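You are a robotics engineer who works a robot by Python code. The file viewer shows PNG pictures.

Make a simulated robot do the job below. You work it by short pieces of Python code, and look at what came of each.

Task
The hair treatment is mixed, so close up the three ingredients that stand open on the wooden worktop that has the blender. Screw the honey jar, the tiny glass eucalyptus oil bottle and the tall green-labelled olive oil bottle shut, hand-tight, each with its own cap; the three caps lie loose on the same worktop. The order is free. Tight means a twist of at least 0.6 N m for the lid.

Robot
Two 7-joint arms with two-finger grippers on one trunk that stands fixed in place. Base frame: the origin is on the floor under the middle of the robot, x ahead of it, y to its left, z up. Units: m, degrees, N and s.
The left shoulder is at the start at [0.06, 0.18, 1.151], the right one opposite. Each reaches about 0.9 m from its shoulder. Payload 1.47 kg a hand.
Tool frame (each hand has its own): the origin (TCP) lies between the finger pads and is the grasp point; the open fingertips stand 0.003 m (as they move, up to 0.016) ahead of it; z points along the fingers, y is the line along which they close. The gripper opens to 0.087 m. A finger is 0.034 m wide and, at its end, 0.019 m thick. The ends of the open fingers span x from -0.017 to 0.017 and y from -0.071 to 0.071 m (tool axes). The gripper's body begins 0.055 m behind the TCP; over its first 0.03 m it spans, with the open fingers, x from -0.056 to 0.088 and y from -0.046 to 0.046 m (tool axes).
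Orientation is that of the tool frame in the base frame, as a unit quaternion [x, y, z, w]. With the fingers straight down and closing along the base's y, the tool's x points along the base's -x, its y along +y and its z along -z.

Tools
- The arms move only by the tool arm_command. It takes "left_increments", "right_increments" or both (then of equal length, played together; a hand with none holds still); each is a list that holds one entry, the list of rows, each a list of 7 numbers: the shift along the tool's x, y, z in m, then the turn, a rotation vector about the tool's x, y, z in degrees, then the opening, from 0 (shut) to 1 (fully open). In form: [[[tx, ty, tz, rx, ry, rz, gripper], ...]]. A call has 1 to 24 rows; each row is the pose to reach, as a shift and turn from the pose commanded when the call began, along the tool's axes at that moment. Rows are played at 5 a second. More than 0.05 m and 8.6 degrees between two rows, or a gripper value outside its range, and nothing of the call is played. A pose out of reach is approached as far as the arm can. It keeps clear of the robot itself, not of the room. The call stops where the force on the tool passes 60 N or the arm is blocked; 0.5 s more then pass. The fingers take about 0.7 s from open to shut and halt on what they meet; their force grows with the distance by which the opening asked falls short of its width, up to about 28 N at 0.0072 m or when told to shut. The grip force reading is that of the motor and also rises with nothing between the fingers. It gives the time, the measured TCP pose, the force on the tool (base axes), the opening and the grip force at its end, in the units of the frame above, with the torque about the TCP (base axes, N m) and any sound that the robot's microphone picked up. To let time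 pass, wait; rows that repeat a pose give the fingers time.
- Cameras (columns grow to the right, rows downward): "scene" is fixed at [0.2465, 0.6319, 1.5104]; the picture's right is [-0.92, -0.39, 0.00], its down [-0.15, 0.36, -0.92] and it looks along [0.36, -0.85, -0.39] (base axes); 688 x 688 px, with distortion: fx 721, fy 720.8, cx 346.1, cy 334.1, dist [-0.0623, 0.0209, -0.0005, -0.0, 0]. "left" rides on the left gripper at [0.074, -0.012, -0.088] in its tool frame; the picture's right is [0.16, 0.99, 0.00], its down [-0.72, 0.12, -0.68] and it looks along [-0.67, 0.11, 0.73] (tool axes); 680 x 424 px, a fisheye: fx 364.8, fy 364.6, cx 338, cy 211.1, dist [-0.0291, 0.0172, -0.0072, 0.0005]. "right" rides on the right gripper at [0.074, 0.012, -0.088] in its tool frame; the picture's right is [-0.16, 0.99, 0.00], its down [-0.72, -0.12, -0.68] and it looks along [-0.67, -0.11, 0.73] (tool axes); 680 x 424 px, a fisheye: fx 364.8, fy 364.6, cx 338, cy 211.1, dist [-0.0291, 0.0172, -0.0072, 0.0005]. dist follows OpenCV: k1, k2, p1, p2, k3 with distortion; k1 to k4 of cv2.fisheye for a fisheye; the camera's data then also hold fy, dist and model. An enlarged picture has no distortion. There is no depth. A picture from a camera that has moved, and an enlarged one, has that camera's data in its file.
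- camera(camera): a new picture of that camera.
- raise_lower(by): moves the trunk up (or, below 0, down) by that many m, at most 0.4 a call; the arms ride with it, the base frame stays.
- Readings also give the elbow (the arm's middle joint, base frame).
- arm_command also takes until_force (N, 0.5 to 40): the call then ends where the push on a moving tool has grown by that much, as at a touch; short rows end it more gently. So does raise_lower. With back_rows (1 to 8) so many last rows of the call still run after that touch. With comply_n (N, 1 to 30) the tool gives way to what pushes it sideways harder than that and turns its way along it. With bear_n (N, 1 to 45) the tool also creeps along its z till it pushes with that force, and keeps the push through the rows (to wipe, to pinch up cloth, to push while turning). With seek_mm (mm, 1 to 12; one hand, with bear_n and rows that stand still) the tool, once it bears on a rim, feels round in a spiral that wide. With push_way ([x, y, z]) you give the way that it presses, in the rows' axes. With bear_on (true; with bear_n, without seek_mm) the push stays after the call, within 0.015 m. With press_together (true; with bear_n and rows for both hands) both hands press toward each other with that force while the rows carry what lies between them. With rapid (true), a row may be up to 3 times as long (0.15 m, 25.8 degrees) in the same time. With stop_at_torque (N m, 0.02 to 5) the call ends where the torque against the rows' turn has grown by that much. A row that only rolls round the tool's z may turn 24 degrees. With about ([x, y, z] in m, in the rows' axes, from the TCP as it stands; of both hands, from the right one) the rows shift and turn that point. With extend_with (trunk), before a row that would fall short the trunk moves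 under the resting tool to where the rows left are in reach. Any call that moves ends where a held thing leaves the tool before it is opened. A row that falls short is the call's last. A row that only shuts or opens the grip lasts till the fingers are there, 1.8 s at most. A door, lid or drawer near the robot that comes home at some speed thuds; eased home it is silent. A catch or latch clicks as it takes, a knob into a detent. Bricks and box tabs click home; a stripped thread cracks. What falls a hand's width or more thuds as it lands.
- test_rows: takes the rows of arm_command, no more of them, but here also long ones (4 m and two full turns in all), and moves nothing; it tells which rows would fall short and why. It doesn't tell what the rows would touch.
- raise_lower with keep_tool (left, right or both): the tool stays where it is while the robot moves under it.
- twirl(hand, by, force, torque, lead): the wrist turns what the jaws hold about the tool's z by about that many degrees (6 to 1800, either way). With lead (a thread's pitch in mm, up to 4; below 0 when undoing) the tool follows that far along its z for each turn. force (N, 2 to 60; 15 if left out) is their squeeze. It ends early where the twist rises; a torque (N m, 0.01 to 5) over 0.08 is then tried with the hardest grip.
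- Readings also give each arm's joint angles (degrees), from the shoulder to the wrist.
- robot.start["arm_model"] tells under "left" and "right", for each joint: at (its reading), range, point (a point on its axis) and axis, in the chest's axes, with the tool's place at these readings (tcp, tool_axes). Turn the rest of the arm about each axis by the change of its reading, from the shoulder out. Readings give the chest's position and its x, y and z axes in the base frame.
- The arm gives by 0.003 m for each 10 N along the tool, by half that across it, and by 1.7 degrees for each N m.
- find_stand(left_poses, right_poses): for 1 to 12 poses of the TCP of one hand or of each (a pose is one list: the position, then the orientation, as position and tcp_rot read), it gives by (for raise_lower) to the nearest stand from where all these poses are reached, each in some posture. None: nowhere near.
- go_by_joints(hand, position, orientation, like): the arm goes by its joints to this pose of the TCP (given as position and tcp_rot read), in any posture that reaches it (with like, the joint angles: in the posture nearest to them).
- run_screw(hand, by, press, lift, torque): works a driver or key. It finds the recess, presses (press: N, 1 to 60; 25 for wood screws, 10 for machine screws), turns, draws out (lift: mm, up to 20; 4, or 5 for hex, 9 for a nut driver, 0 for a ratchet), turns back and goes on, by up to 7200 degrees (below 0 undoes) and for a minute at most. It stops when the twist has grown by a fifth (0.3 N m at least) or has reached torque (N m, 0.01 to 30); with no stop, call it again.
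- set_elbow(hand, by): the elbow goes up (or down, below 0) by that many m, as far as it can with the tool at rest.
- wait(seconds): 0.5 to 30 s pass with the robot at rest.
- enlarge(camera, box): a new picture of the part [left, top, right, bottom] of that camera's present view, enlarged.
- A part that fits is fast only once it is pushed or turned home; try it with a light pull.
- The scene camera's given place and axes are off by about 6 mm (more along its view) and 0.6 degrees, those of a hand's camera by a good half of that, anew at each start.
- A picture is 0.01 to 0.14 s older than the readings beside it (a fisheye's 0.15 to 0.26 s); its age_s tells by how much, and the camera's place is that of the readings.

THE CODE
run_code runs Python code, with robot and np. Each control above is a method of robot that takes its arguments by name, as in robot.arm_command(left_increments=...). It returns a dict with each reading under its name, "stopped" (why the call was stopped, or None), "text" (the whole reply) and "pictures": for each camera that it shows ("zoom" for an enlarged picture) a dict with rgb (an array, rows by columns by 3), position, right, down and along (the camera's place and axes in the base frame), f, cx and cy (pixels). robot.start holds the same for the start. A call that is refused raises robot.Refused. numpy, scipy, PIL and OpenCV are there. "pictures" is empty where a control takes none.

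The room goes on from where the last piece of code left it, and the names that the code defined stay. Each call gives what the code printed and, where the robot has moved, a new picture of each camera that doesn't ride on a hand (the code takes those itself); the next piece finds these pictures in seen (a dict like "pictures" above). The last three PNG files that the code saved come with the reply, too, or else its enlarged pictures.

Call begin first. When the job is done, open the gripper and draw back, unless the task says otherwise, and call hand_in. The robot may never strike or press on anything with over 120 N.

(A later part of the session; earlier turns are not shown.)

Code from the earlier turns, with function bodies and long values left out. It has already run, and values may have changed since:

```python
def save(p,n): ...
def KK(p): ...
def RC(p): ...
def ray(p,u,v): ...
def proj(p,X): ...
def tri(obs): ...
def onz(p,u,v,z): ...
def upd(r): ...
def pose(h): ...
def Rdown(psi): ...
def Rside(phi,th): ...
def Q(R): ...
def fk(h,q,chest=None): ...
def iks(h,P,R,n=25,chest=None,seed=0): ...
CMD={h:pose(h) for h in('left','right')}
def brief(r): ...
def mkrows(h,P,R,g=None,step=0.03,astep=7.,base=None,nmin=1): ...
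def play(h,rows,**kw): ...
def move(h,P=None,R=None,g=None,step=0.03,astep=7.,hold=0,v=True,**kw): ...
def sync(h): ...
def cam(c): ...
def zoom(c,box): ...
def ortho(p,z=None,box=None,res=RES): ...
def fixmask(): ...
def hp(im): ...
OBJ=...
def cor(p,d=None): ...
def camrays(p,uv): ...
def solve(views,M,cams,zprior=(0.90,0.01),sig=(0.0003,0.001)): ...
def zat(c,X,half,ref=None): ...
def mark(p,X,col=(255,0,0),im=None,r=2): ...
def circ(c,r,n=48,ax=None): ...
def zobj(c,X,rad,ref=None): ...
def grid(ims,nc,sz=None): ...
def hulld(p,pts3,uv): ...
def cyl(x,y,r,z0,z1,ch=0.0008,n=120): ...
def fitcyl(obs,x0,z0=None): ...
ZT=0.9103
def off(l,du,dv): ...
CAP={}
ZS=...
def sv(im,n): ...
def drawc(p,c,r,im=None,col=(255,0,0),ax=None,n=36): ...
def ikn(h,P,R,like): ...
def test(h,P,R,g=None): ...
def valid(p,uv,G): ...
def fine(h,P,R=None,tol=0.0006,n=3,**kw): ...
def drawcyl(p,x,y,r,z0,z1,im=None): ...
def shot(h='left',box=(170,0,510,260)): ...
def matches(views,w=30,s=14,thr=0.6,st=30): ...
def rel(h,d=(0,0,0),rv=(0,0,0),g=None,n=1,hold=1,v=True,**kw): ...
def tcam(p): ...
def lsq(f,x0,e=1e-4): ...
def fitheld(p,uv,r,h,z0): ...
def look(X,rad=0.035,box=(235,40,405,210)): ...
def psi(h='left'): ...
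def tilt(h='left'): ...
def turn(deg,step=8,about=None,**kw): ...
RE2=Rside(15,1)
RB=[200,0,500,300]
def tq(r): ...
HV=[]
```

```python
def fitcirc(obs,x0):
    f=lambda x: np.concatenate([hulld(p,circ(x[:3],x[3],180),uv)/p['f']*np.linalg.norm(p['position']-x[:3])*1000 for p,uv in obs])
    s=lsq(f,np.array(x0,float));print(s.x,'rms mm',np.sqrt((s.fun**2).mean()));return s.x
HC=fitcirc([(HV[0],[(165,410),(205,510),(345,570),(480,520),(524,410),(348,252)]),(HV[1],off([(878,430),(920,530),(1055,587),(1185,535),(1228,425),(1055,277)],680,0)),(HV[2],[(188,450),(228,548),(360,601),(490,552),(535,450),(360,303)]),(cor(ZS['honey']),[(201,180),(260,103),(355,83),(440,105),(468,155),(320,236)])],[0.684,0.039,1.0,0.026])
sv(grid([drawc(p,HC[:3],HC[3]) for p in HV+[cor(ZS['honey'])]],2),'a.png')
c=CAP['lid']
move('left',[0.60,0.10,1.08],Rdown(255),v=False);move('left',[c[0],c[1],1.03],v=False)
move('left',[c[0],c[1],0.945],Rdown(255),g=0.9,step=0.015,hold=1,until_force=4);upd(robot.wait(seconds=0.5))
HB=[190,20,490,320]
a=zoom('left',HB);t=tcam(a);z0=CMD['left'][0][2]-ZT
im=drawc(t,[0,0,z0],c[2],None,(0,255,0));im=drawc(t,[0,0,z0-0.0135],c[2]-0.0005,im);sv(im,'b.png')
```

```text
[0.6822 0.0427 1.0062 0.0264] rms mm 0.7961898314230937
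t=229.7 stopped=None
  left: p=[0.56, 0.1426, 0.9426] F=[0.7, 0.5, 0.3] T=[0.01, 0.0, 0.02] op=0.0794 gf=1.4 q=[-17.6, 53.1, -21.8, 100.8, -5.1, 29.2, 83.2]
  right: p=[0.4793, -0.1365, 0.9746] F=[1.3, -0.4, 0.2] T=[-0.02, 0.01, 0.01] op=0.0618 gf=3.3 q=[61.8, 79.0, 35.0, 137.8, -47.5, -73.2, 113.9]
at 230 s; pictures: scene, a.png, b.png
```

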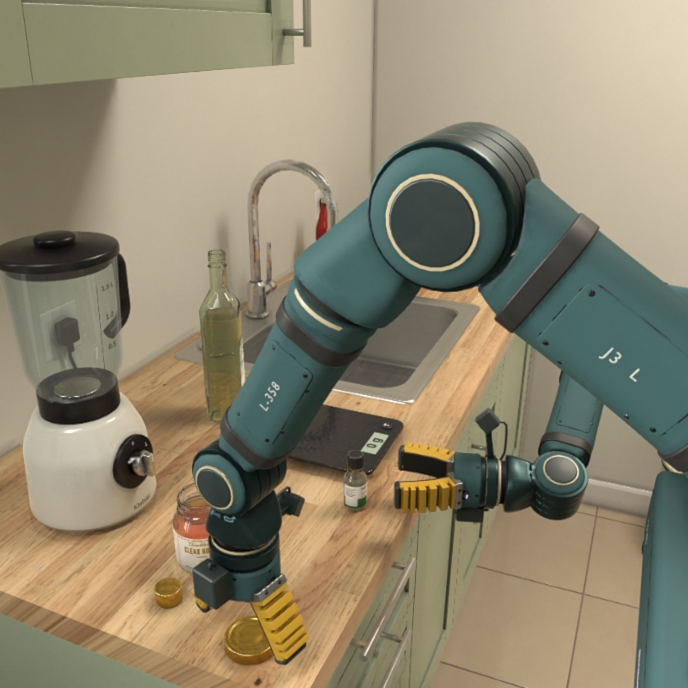

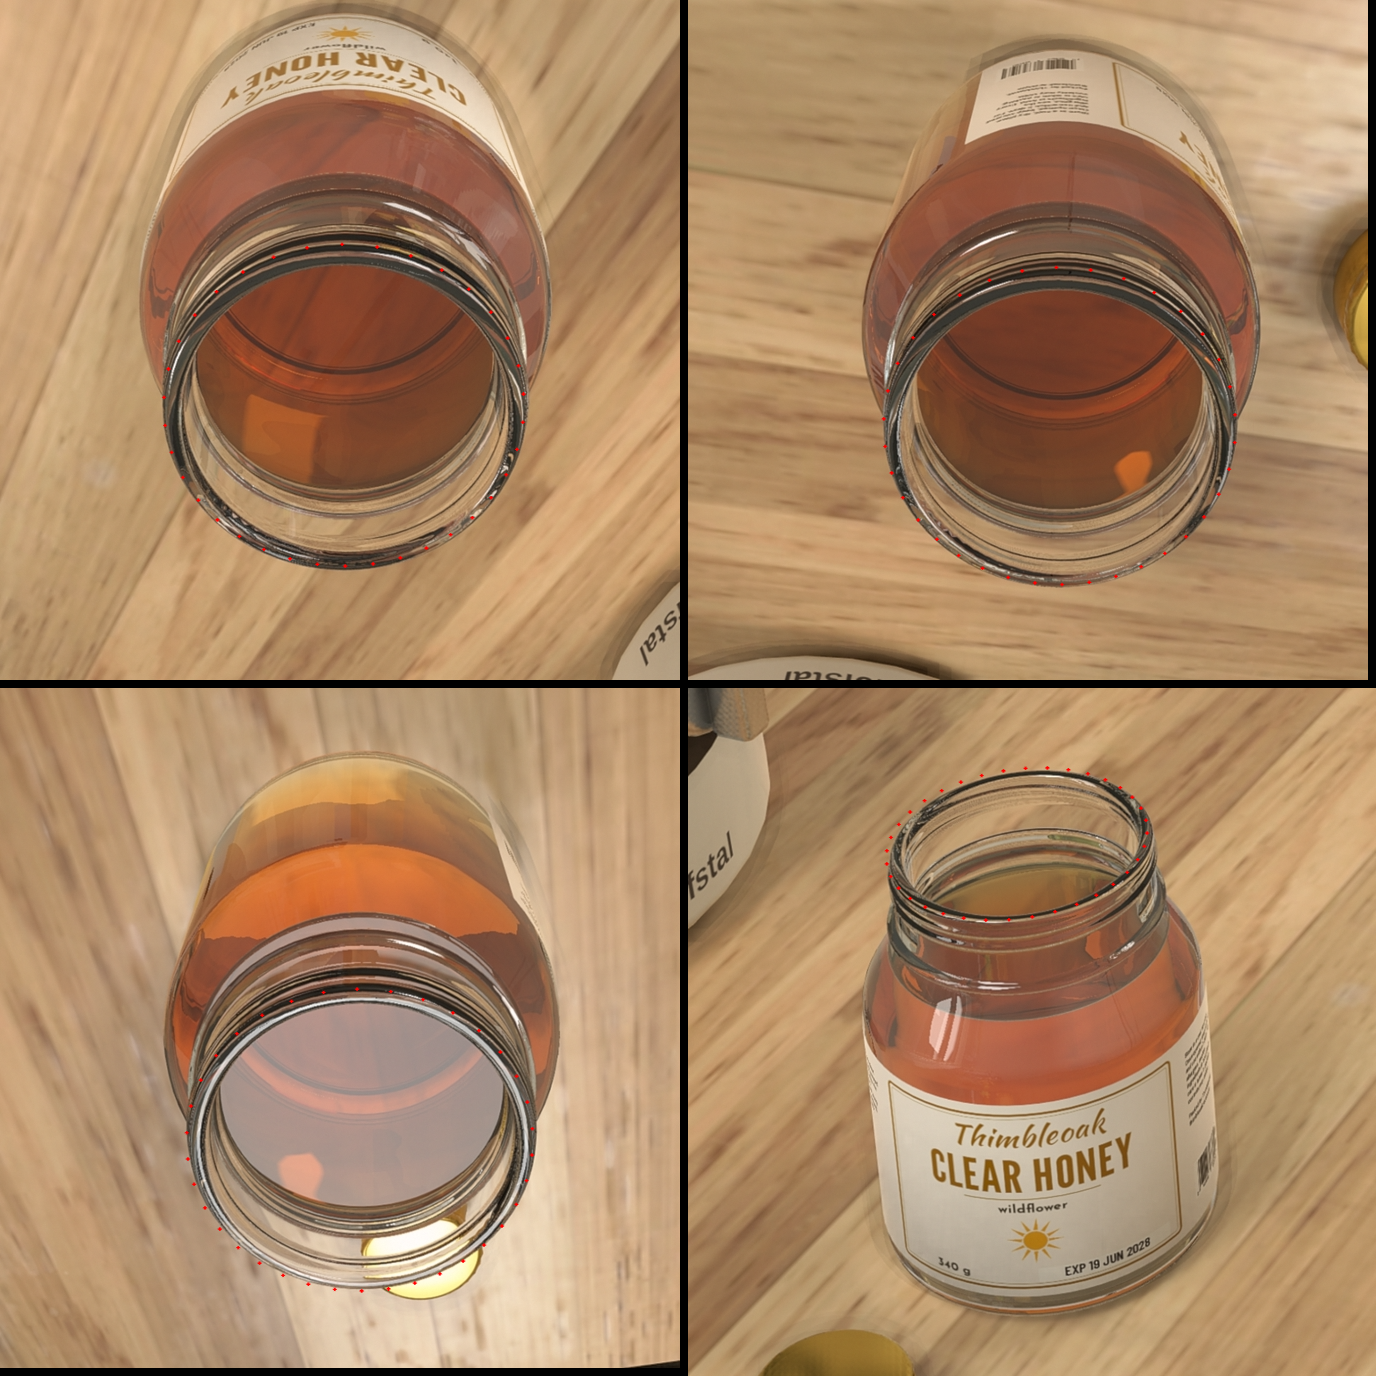

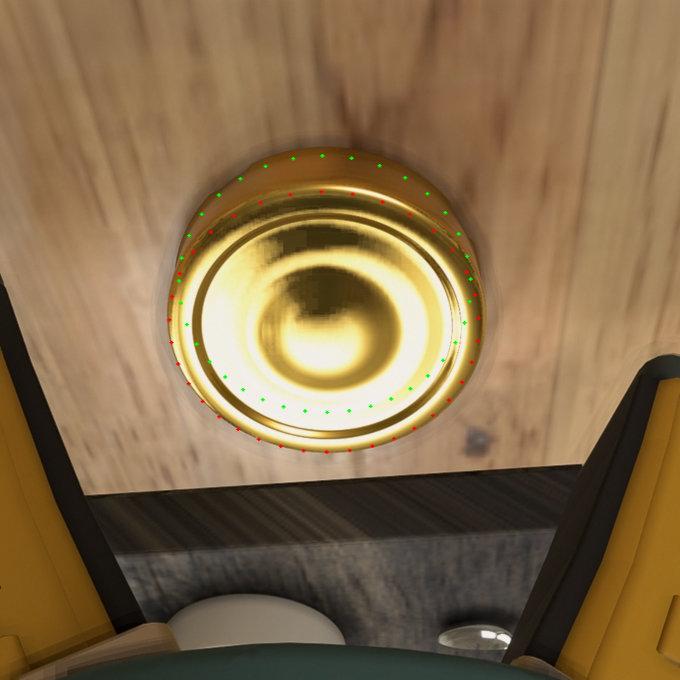

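```python
def fitfree(p,uv,r,h,z0,zs=0.002):
    t=tcam(p);k=np.linalg.norm(t['position']-[0,0,z0])/t['f']/0.0002
    f=lambda x: np.r_[k*hulld(t,np.vstack([circ(x,r,120),circ(x-[0,0,h-0.001],r-0.0002,120),circ(x-[0,0,h],r-0.0012,120)]),uv),(x[2]-z0)/zs]
    s=lsq(f,np.array([0,0,z0]));print('free',s.x*1000,'rms',np.sqrt((s.fun**2).mean()));return s.x
uv=[(167,315),(185,245),(235,179),(322,146),(410,171),(465,232),(483,315),(440,410),(327,452),(215,415)]
for z0 in (0.0347,0.0325): cl=fitheld(a,uv,0.0286,0.014,z0)
cf=fitfree(a,uv,0.0286,0.014,0.033)
rel('left',(cl[0],cl[1],0.0),g=0.85,v=False)
r=rel('left',(0,0,0.015),n=5,until_force=3)
upd(robot.wait(seconds=0.5))
a=zoom('left',HB);t=tcam(a);z0=0.0175
im=drawc(t,[0,0,z0],0.0286,None,(0,255,0));im=drawc(t,[0,0,z0-0.0135],0.0281,im);sv(im,'b.png')
```

```text
held [0.9692 0.2706] rms px 3.0809578851154353
held [1.9154 0.1497] rms px 1.7258535201778822
free [ 1.7708  0.1682 32.8766] rms 1.6559447358043902
t=232.5 stopped=None
  left: p=[0.5614, 0.1386, 0.9295] F=[-0.6, -0.8, 0.4] T=[-0.01, 0.04, -0.01] op=0.0753 gf=2.2 q=[-17.2, 54.9, -21.6, 100.2, -4.8, 28.0, 83.2]
  right: p=[0.4794, -0.1365, 0.9745] F=[0.7, 0.2, -0.6] T=[0.0, -0.01, -0.03] op=0.0618 gf=2.9 q=[61.8, 79.0, 35.0, 137.8, -47.5, -73.2, 113.9]
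at 233 s; pictures: scene, b.png
```

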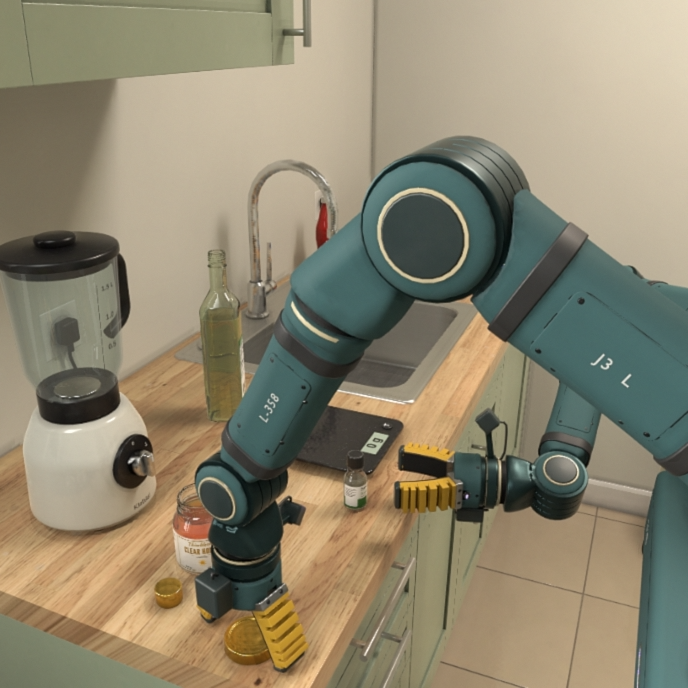

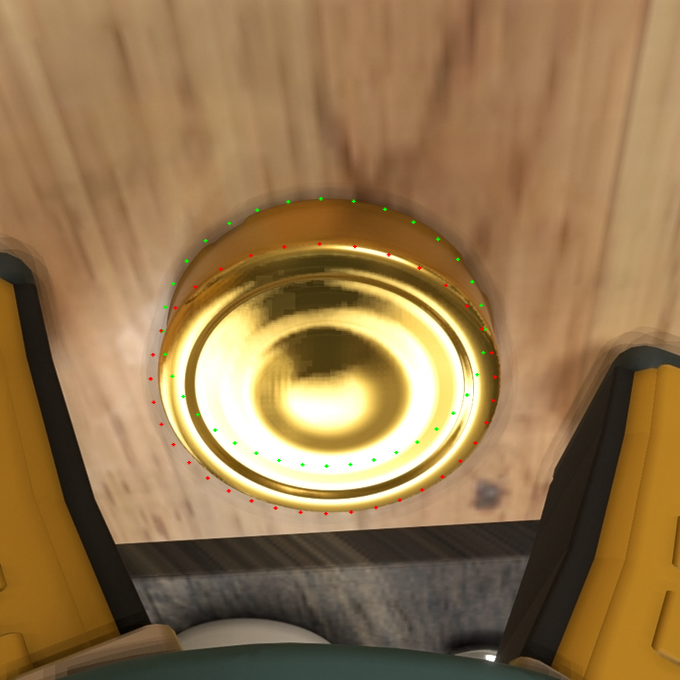

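```python
uv=[(160,378),(178,295),(235,226),(322,199),(420,227),(478,295),(498,380),(450,470),(327,512),(210,470)]
cf=fitfree(a,uv,0.0286,0.014,0.0187)
rel('left',(cf[0],cf[1],0.0028),g=0.85,v=False,until_force=3)
rel('left',g=0.70,hold=1);rel('left',g=0.58,hold=2)
upd(robot.wait(seconds=0.5));a1=zoom('left',HB)
rel('left',(0,0,-0.012),n=3);upd(robot.wait(seconds=0.5));a2=zoom('left',HB)
ims=[]
for a in(a1,a2):
    t=tcam(a);z0=0.0162;im=drawc(t,[0,0,z0],0.0286,None,(0,255,0));ims.append(drawc(t,[0,0,z0-0.0135],0.0281,im))
sv(grid(ims,2),'a.png');save(zobj('scene',pose('left')[0],0.06),'b.png')
```

```text
free [-1.2021  1.1515 19.4865] rms 1.2356418216501739
t=234.9 stopped=None
  left: p=[0.5601, 0.1414, 0.926] F=[-0.2, -0.1, 0.0] T=[-0.01, 0.01, 0.03] op=0.0622 gf=3.6 q=[-17.0, 55.1, -21.6, 100.4, -4.8, 27.5, 83.0]
  right: p=[0.4793, -0.1365, 0.9746] F=[-0.2, -0.3, 0.7] T=[0.02, 0.03, -0.01] op=0.0618 gf=3.8 q=[61.8, 79.0, 35.0, 137.8, -47.5, -73.2, 113.9]
t=236.1 stopped=None
  left: p=[0.5601, 0.1414, 0.9259] F=[-0.2, -0.9, 0.2] T=[-0.03, -0.05, 0.0] op=0.0541 gf=9.1 q=[-17.0, 55.1, -21.6, 100.4, -4.8, 27.5, 83.0]
  right: p=[0.4793, -0.1364, 0.9746] F=[-0.4, 0.5, 0.6] T=[0.01, 0.01, 0.04] op=0.0618 gf=3.3 q=[61.8, 79.0, 35.0, 137.8, -47.5, -73.2, 113.9]
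t=237.5 stopped=None
  left: p=[0.5594, 0.1382, 0.9381] F=[0.4, -0.2, -0.4] T=[0.01, -0.04, 0.01] op=0.0541 gf=10.3 q=[-17.9, 53.7, -21.9, 100.9, -4.7, 28.5, 83.2]
  right: p=[0.4792, -0.1365, 0.9746] F=[-0.2, 0.2, 0.1] T=[0.02, 0.05, -0.01] op=0.0618 gf=3.8 q=[61.8, 79.0, 35.0, 137.8, -47.5, -73.2, 113.9]
at 238 s; pictures: scene, a.png, b.png
```

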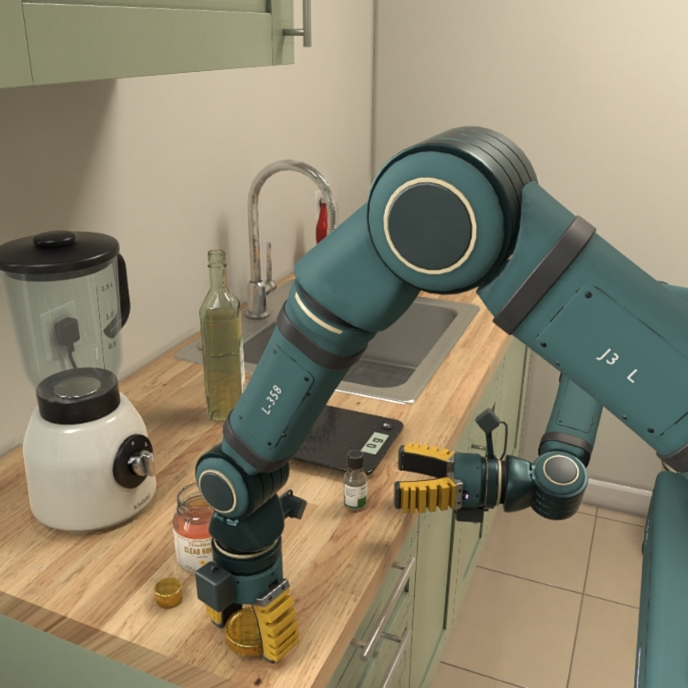

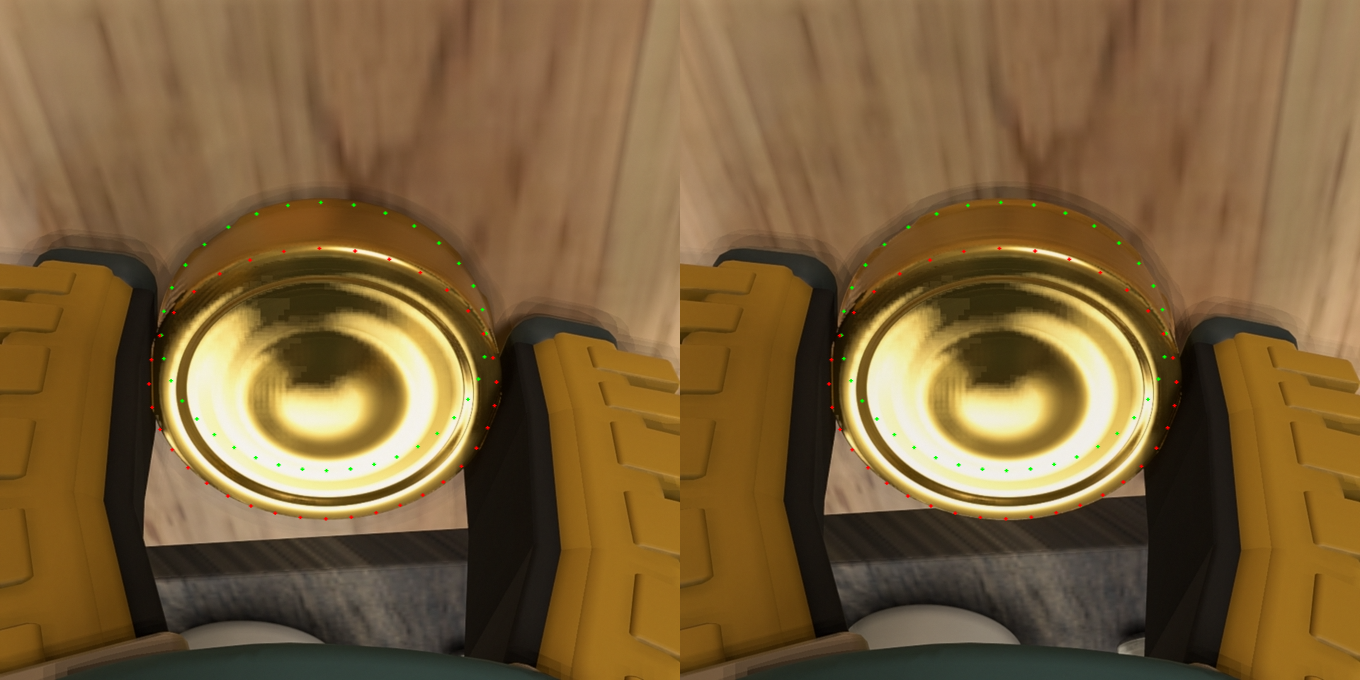

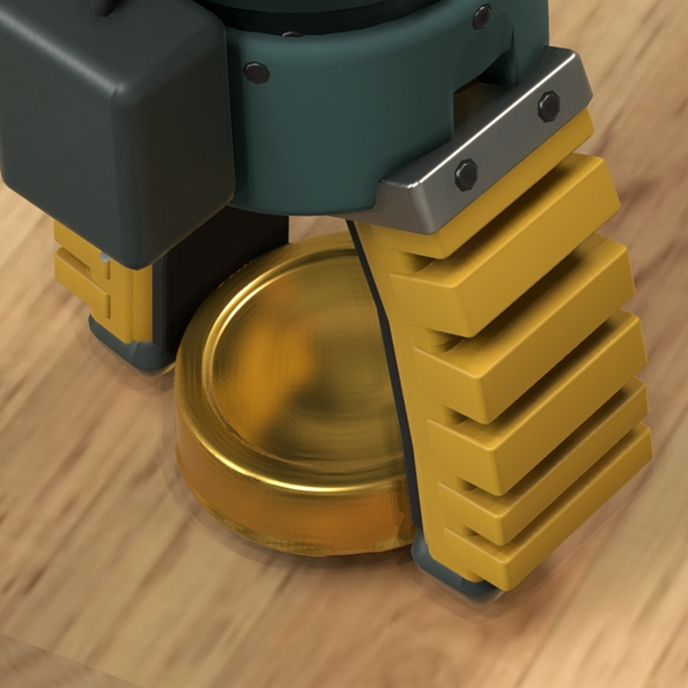

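```python
rel('left',g=0.52,hold=2)
P=CMD['left'][0]
move('left',[P[0],P[1],1.07],v=False)
move('left',[0.682,0.0425,1.07],Rdown(255),v=False)
r=move('left',[0.682,0.0425,1.045],step=0.01,hold=1);upd(robot.wait(seconds=0.5))
a=zoom('left',HB);t=tcam(a);z0=0.0162;im=drawc(t,[0,0,z0],0.0286,None,(0,255,0));im=drawc(t,[0,0,z0-0.0135],0.0281,im)
zm=0.5*(CMD['left'][0][2]+pose('left')[0][2])-1.006
im=drawc(t,[0,0,zm],0.0258,im,(0,255,255));im=drawc(t,[0,0,zm+0.0185],0.0275,im,(0,0,255));im=drawc(t,[0,0,zm+0.093],0.033,im,(255,0,255))
p=HV[2];im2=drawc(p,HC[:3],0.0258,None,(0,255,255));im2=drawc(p,HC[:3]-[0,0,0.0185],0.0275,im2,(0,0,255));im2=drawc(p,HC[:3]-[0,0,0.093],0.033,im2,(255,0,255))
sv(grid([im,im2],2),'a.png');save(zobj('scene',HC[:3],0.06),'b.png')
```

```text
t=239.0 stopped=None
  left: p=[0.5595, 0.1382, 0.9377] F=[-0.4, -0.5, 0.6] T=[0.03, -0.01, 0.02] op=0.0529 gf=24.0 q=[-17.8, 53.8, -21.9, 100.8, -4.7, 28.5, 83.2]
  right: p=[0.4793, -0.1365, 0.9746] F=[-0.2, -0.8, 0.2] T=[-0.01, -0.01, -0.01] op=0.0618 gf=3.4 q=[61.8, 79.0, 35.0, 137.8, -47.5, -73.2, 113.9]
t=243.1 stopped=None
  left: p=[0.6831, 0.0428, 1.0466] F=[-0.2, 0.5, 0.3] T=[0.01, -0.03, 0.01] op=0.0529 gf=23.8 q=[-22.3, 63.0, -19.6, 61.8, -2.5, 61.1, 88.5]
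  right: p=[0.4793, -0.1364, 0.9746] F=[0.7, -0.2, 0.5] T=[0.02, 0.0, 0.01] op=0.0618 gf=3.4 q=[61.8, 79.0, 35.0, 137.8, -47.5, -73.2, 113.9]
at 244 s; pictures: scene, a.png, b.png
```

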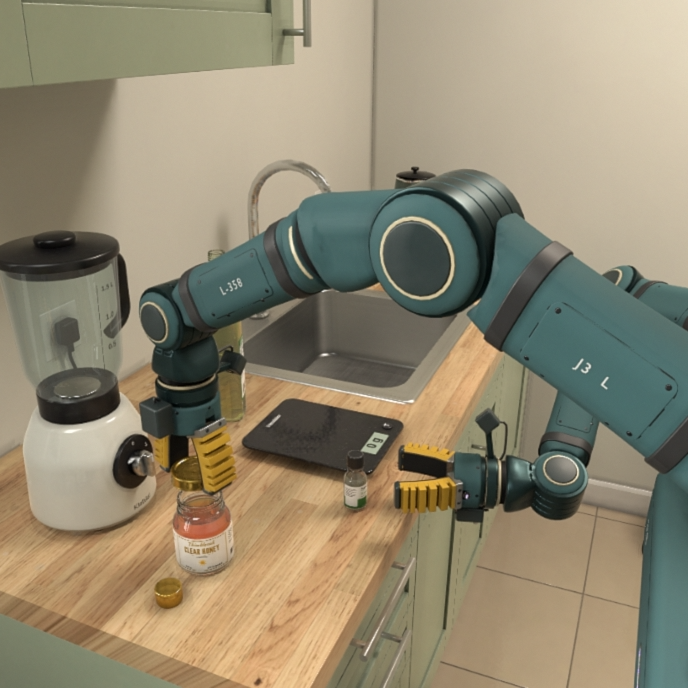

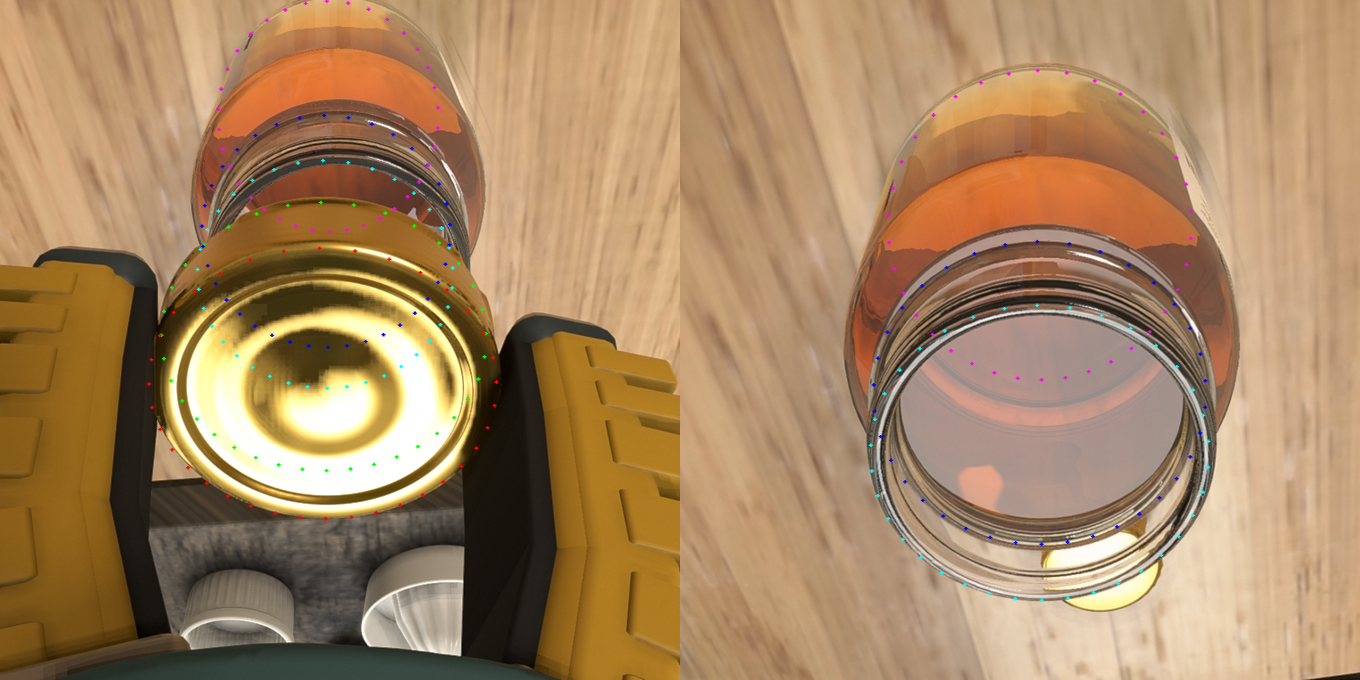

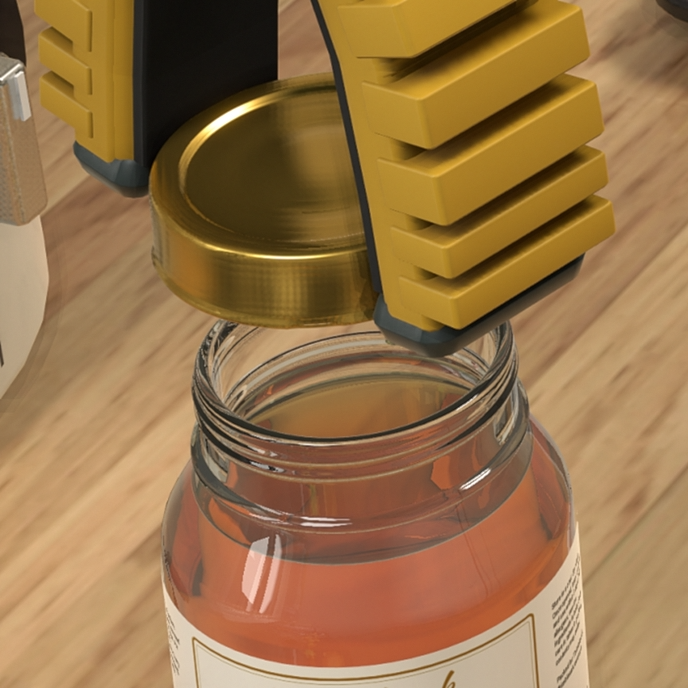

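```python
rel('left',(0.0,0.0021,0.018),n=3);upd(robot.wait(seconds=0.5))
def hview(zm):
    a=zoom('left',HB);t=tcam(a);z0=0.0162;im=drawc(t,[0.0004,0.0004,z0],0.0286,None,(0,255,0))
    im=drawc(t,[0.0004,0.0004,zm+0.0205],0.0285,im,(0,0,255));im=drawc(t,[0.0004,0.0004,zm+0.035],0.0345,im,(0,255,255));im=drawc(t,[0.0004,0.0004,zm+0.093],0.0335,im,(255,0,255))
    b=zobj('scene',HC[:3],0.06)
    sv(grid([im,b['rgb']],2),'a.png');return a,b
a,b=hview(0.5*(CMD['left'][0][2]+pose('left')[0][2])-1.006)
p=HV[2];im2=drawc(p,HC[:3]-[0,0,0.0205],0.0285,None,(0,0,255));im2=drawc(p,HC[:3]-[0,0,0.035],0.0345,im2,(0,255,255));im2=drawc(p,HC[:3]-[0,0,0.093],0.0335,im2,(255,0,255));sv(im2,'b.png')
```

```text
t=244.5 stopped=None
  left: p=[0.6811, 0.0427, 1.0268] F=[-0.7, -0.9, 0.1] T=[0.0, 0.06, -0.04] op=0.0529 gf=23.9 q=[-22.0, 63.9, -19.6, 63.1, -2.4, 58.8, 88.6]
  right: p=[0.4794, -0.1365, 0.9745] F=[-0.1, -1.7, 0.3] T=[0.0, 0.02, 0.01] op=0.0618 gf=4.0 q=[61.8, 79.0, 35.0, 137.8, -47.5, -73.2, 113.9]
at 245 s; pictures: scene, a.png, b.png
```

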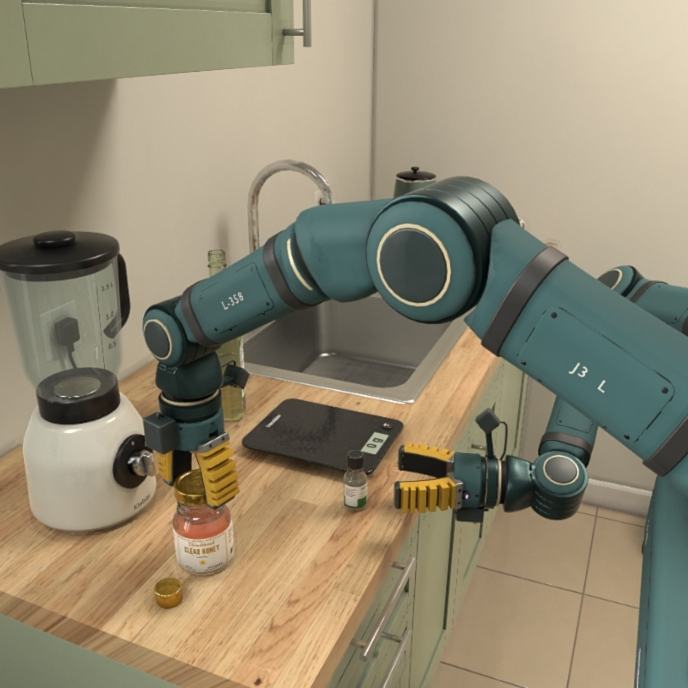

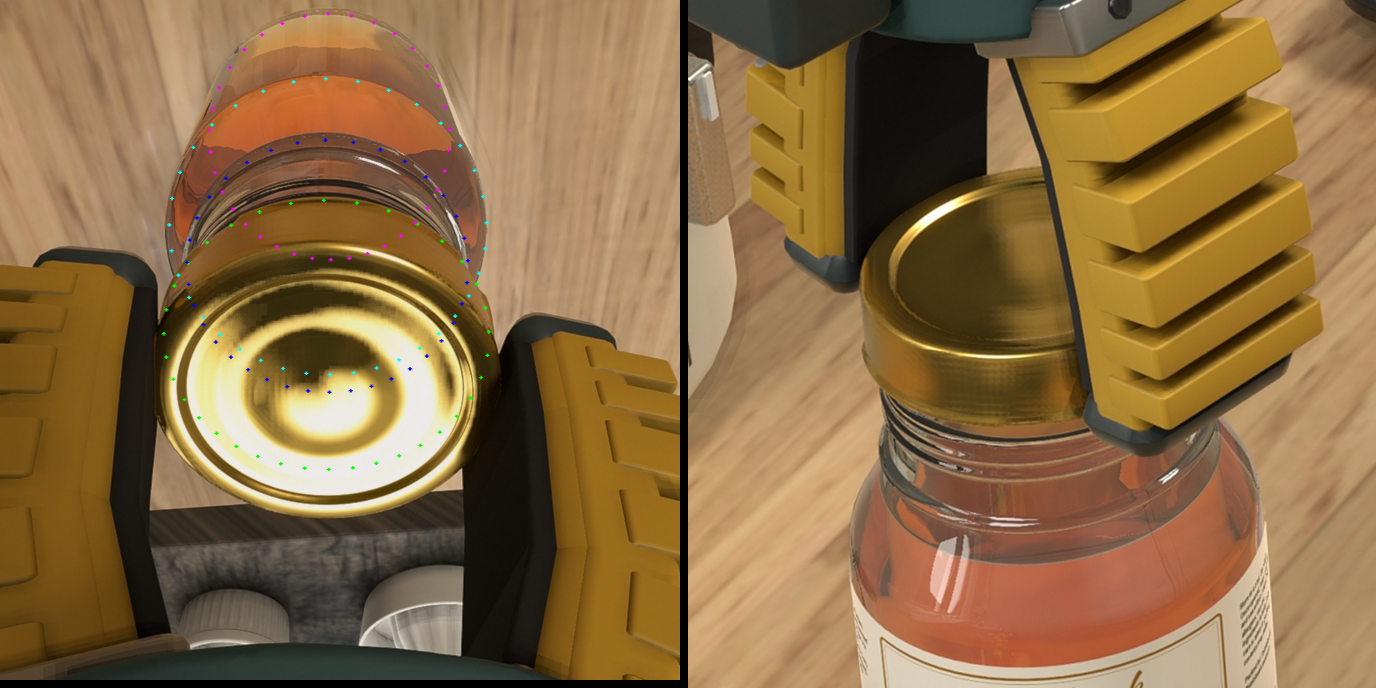

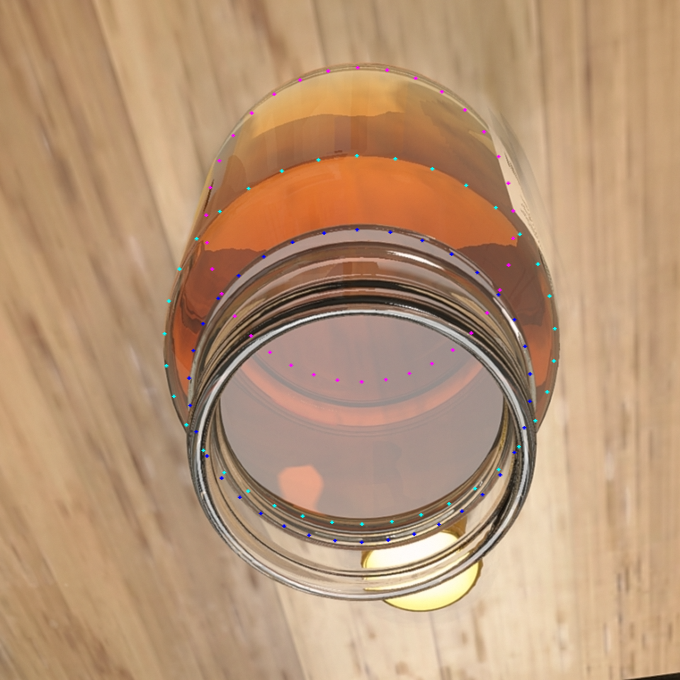

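```python
rel('left',(0.0006,0,0),v=False)
r=rel('left',(0,0,0.02),n=15,hold=0,until_force=4)
r=upd(robot.wait(seconds=0.6));print(brief(r))
a,b=hview(pose('left')[0][2]-1.006)
```

```text
t=248.4 stopped=stopped in row 12 (left hand): the force on the tool changed by as much as was asked; the commanded pose now lies on the row's line, as far along as the tool got
  left: p=[0.6808, 0.0428, 1.0151] F=[0.1, 0.3, 0.5] T=[-0.05, -0.03, 0.0] op=0.0529 gf=24.4 q=[-21.6, 64.9, -19.5, 63.3, -2.3, 57.4, 88.5]
  right: p=[0.4792, -0.1364, 0.9746] F=[0.5, 0.2, 0.5] T=[0.0, -0.03, 0.0] op=0.0618 gf=3.4 q=[61.8, 79.1, 35.0, 137.8, -47.5, -73.2, 113.9]
t=249.0 stopped=None
  left: p=[0.6808, 0.0429, 1.0151] F=[0.4, 0.5, 0.6] T=[0.0, 0.02, -0.03] op=0.0529 gf=24.1 q=[-21.6, 64.9, -19.5, 63.3, -2.3, 57.5, 88.5]
  right: p=[0.4793, -0.1364, 0.9746] F=[-0.9, -0.2, 0.8] T=[0.03, -0.01, -0.01] op=0.0618 gf=3.0 q=[61.8, 79.0, 35.0, 137.8, -47.5, -73.2, 113.9]
at 249 s; pictures: scene, a.png
```

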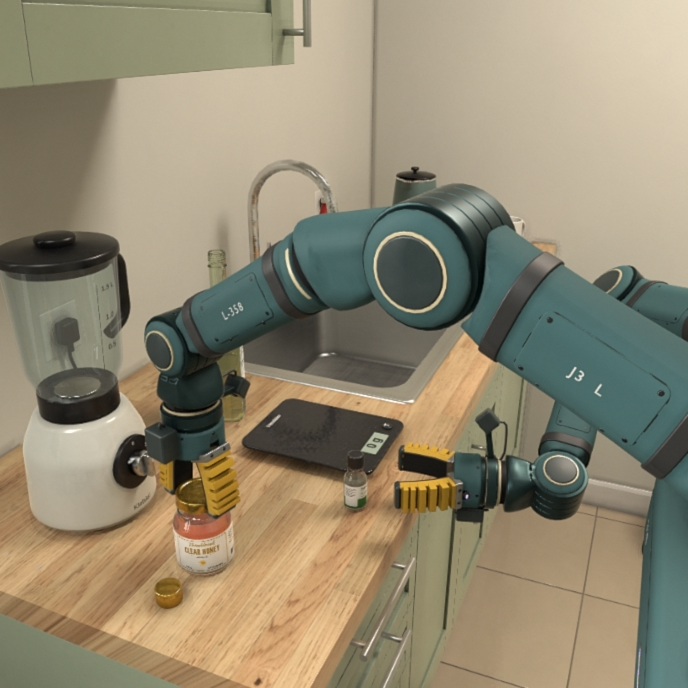

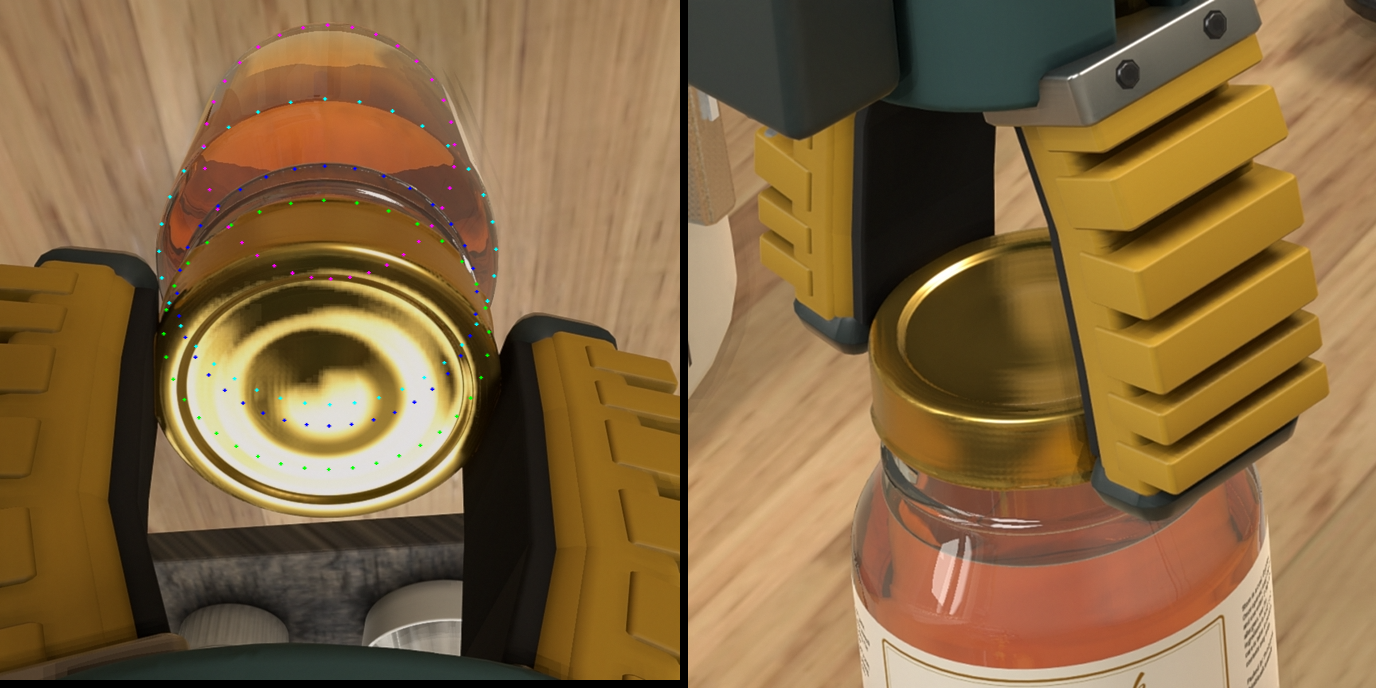

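```python
ims=[]
for d in(65,65,60):
    r=turn(d,about=[0.0004,0.0004],bear_n=5,stop_at_torque=0.15)
    ims.append(zobj('scene',[0.684,0.039,0.955],0.075)['rgb'])
    if r['stopped'] or r['left_torque'][2]>0.09: break
sv(grid([ZS['honey']['rgb']]+ims,2),'a.png')
```

```text
t=251.3 stopped=None
  left: p=[0.681, 0.0421, 1.0142] F=[1.0, 0.8, 2.7] T=[0.01, 0.04, 0.06] op=0.0533 gf=25.0 q=[-15.0, 63.6, -6.1, 63.4, -16.4, 58.3, 31.3]
  right: p=[0.479, -0.1364, 0.9747] F=[-0.3, 0.4, -0.6] T=[-0.01, -0.02, -0.01] op=0.0618 gf=3.8 q=[61.8, 79.0, 35.0, 137.8, -47.5, -73.2, 113.9]
  turned 64.9 psi -170.0 tilt [ 0.14 -0.33]
t=253.7 stopped=None
  left: p=[0.68, 0.0409, 1.0143] F=[-0.3, -2.9, 4.9] T=[-0.01, 0.07, 0.04] op=0.0536 gf=25.7 q=[-8.6, 63.7, 6.5, 63.5, -29.2, 60.6, -27.2]
  right: p=[0.4789, -0.1366, 0.9748] F=[-0.2, -0.5, 0.1] T=[0.02, -0.01, -0.02] op=0.0618 gf=3.3 q=[61.8, 79.1, 35.0, 137.8, -47.5, -73.2, 113.9]
  turned 65.2 psi 124.8 tilt [ 0.1  -0.31]
t=255.9 stopped=None
  left: p=[0.6801, 0.0413, 1.0118] F=[0.0, -1.1, 6.2] T=[0.0, 0.05, 0.05] op=0.0536 gf=26.4 q=[-3.4, 64.8, 17.0, 63.4, -39.6, 63.8, -82.3]
  right: p=[0.4791, -0.1365, 0.9747] F=[0.0, -0.2, -1.0] T=[-0.04, 0.03, 0.02] op=0.0618 gf=3.4 q=[61.8, 79.1, 35.0, 137.8, -47.5, -73.2, 113.9]
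  turned 60.0 psi 64.8 tilt [-0.06  0.1 ]
at 256 s; pictures: scene, a.png
```

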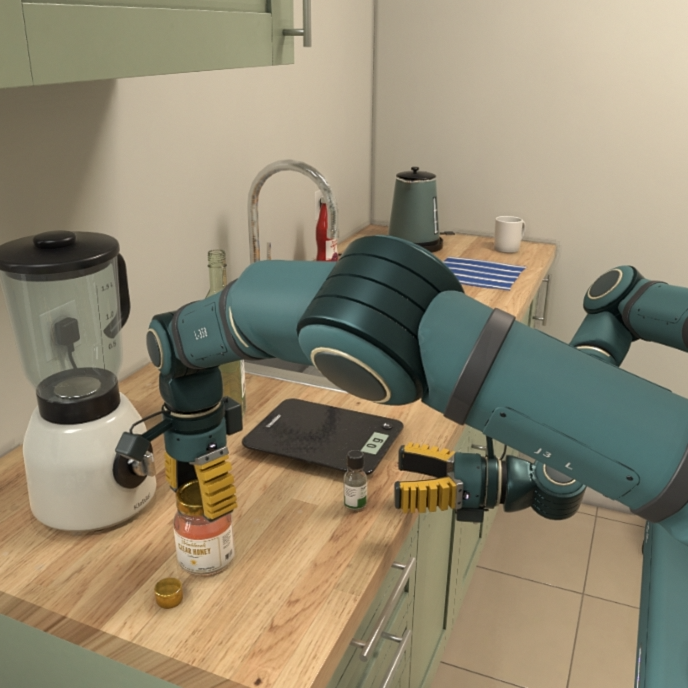

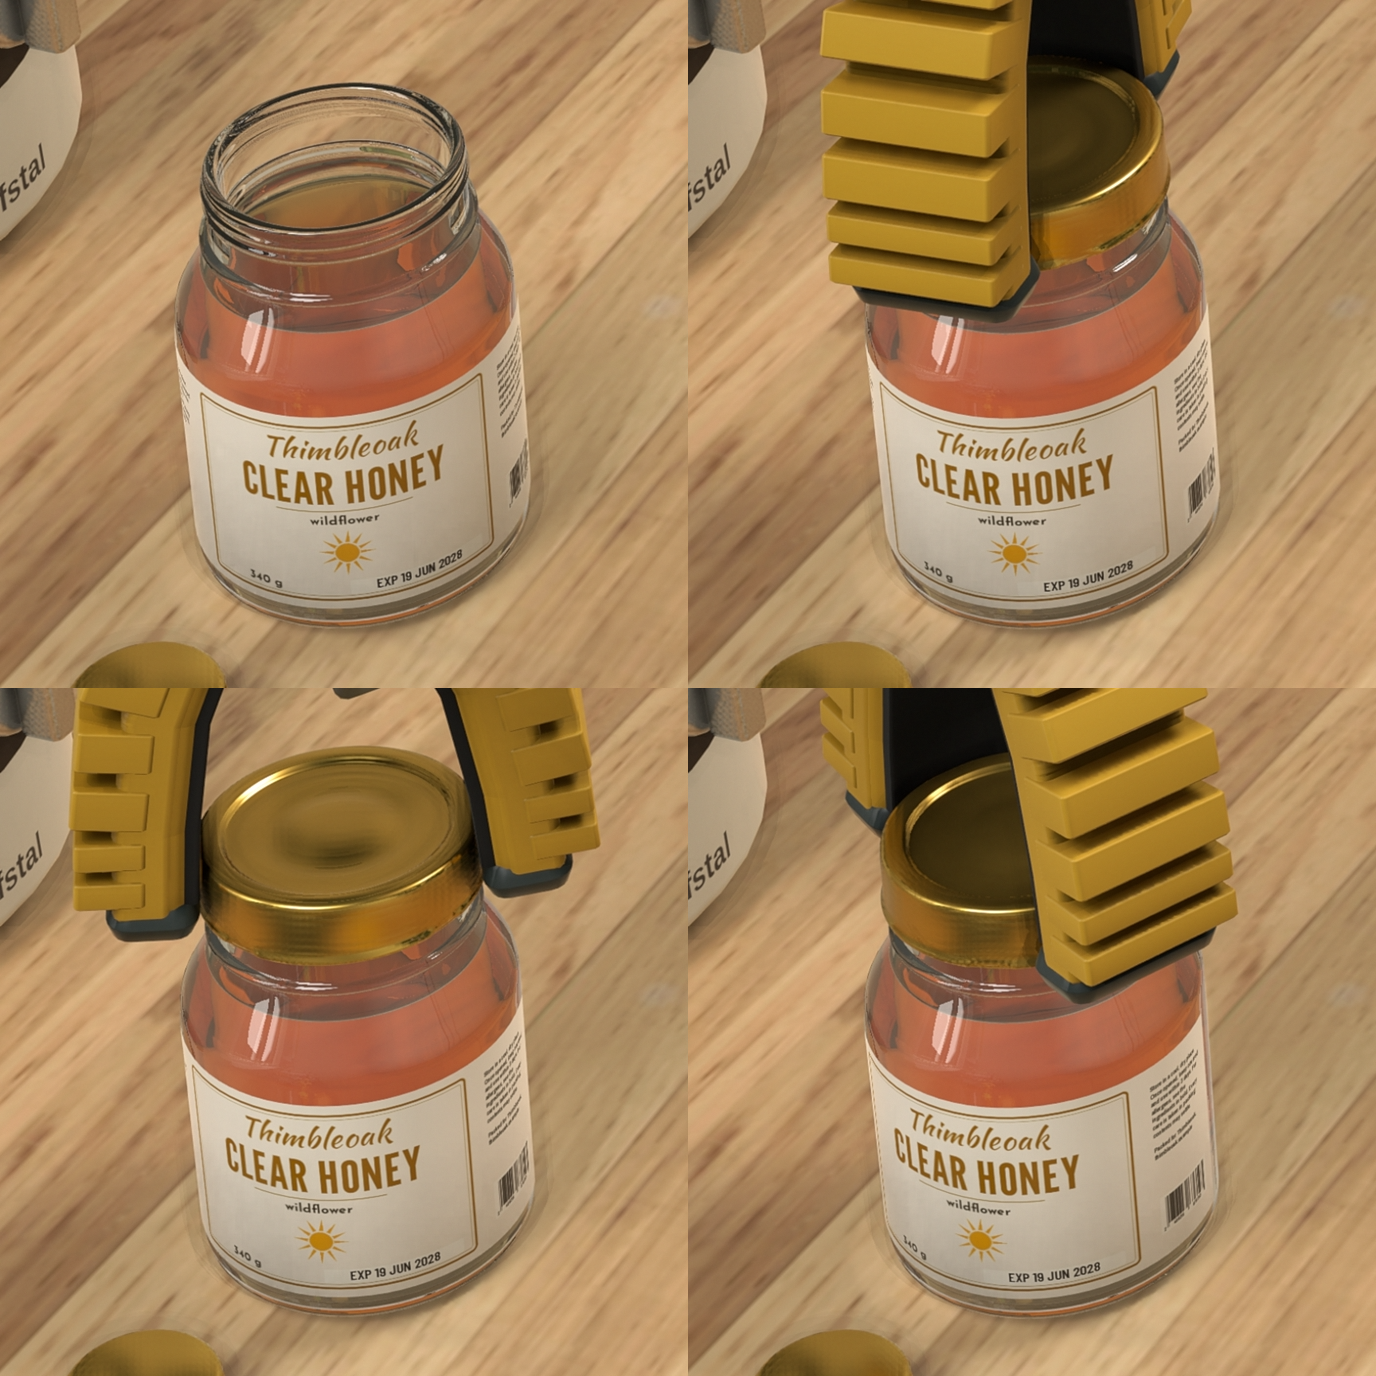

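```python
rel('left',g=0.85,hold=2,v=False);upd(robot.wait(seconds=0.5));P=pose('left')[0];sync('left');print(P)
move('left',[P[0],P[1],1.011],Rdown(190),astep=8,hold=1);upd(robot.wait(seconds=0.5))
a=zoom('left',HB);t=tcam(a);z0=0.0155;im=drawc(t,[0,0,z0],0.0286,None,(0,255,0));im=drawc(t,[0,0,z0-0.0135],0.0281,im)
b=zobj('scene',HC[:3],0.06);sv(grid([im,b['rgb']],2),'a.png')
```

```text
[0.6801 0.0414 1.012 ]
t=261.5 stopped=None
  left: p=[0.6797, 0.0425, 1.0099] F=[-0.4, -0.6, 0.1] T=[0.0, 0.0, 0.01] op=0.0745 gf=1.9 q=[-16.0, 63.9, -8.3, 64.0, -14.5, 57.1, 30.5]
  right: p=[0.4793, -0.1364, 0.9746] F=[0.8, -0.4, 0.1] T=[-0.01, -0.01, 0.0] op=0.0618 gf=3.6 q=[61.8, 79.1, 35.0, 137.8, -47.5, -73.2, 113.9]
at 262 s; pictures: scene, a.png
```

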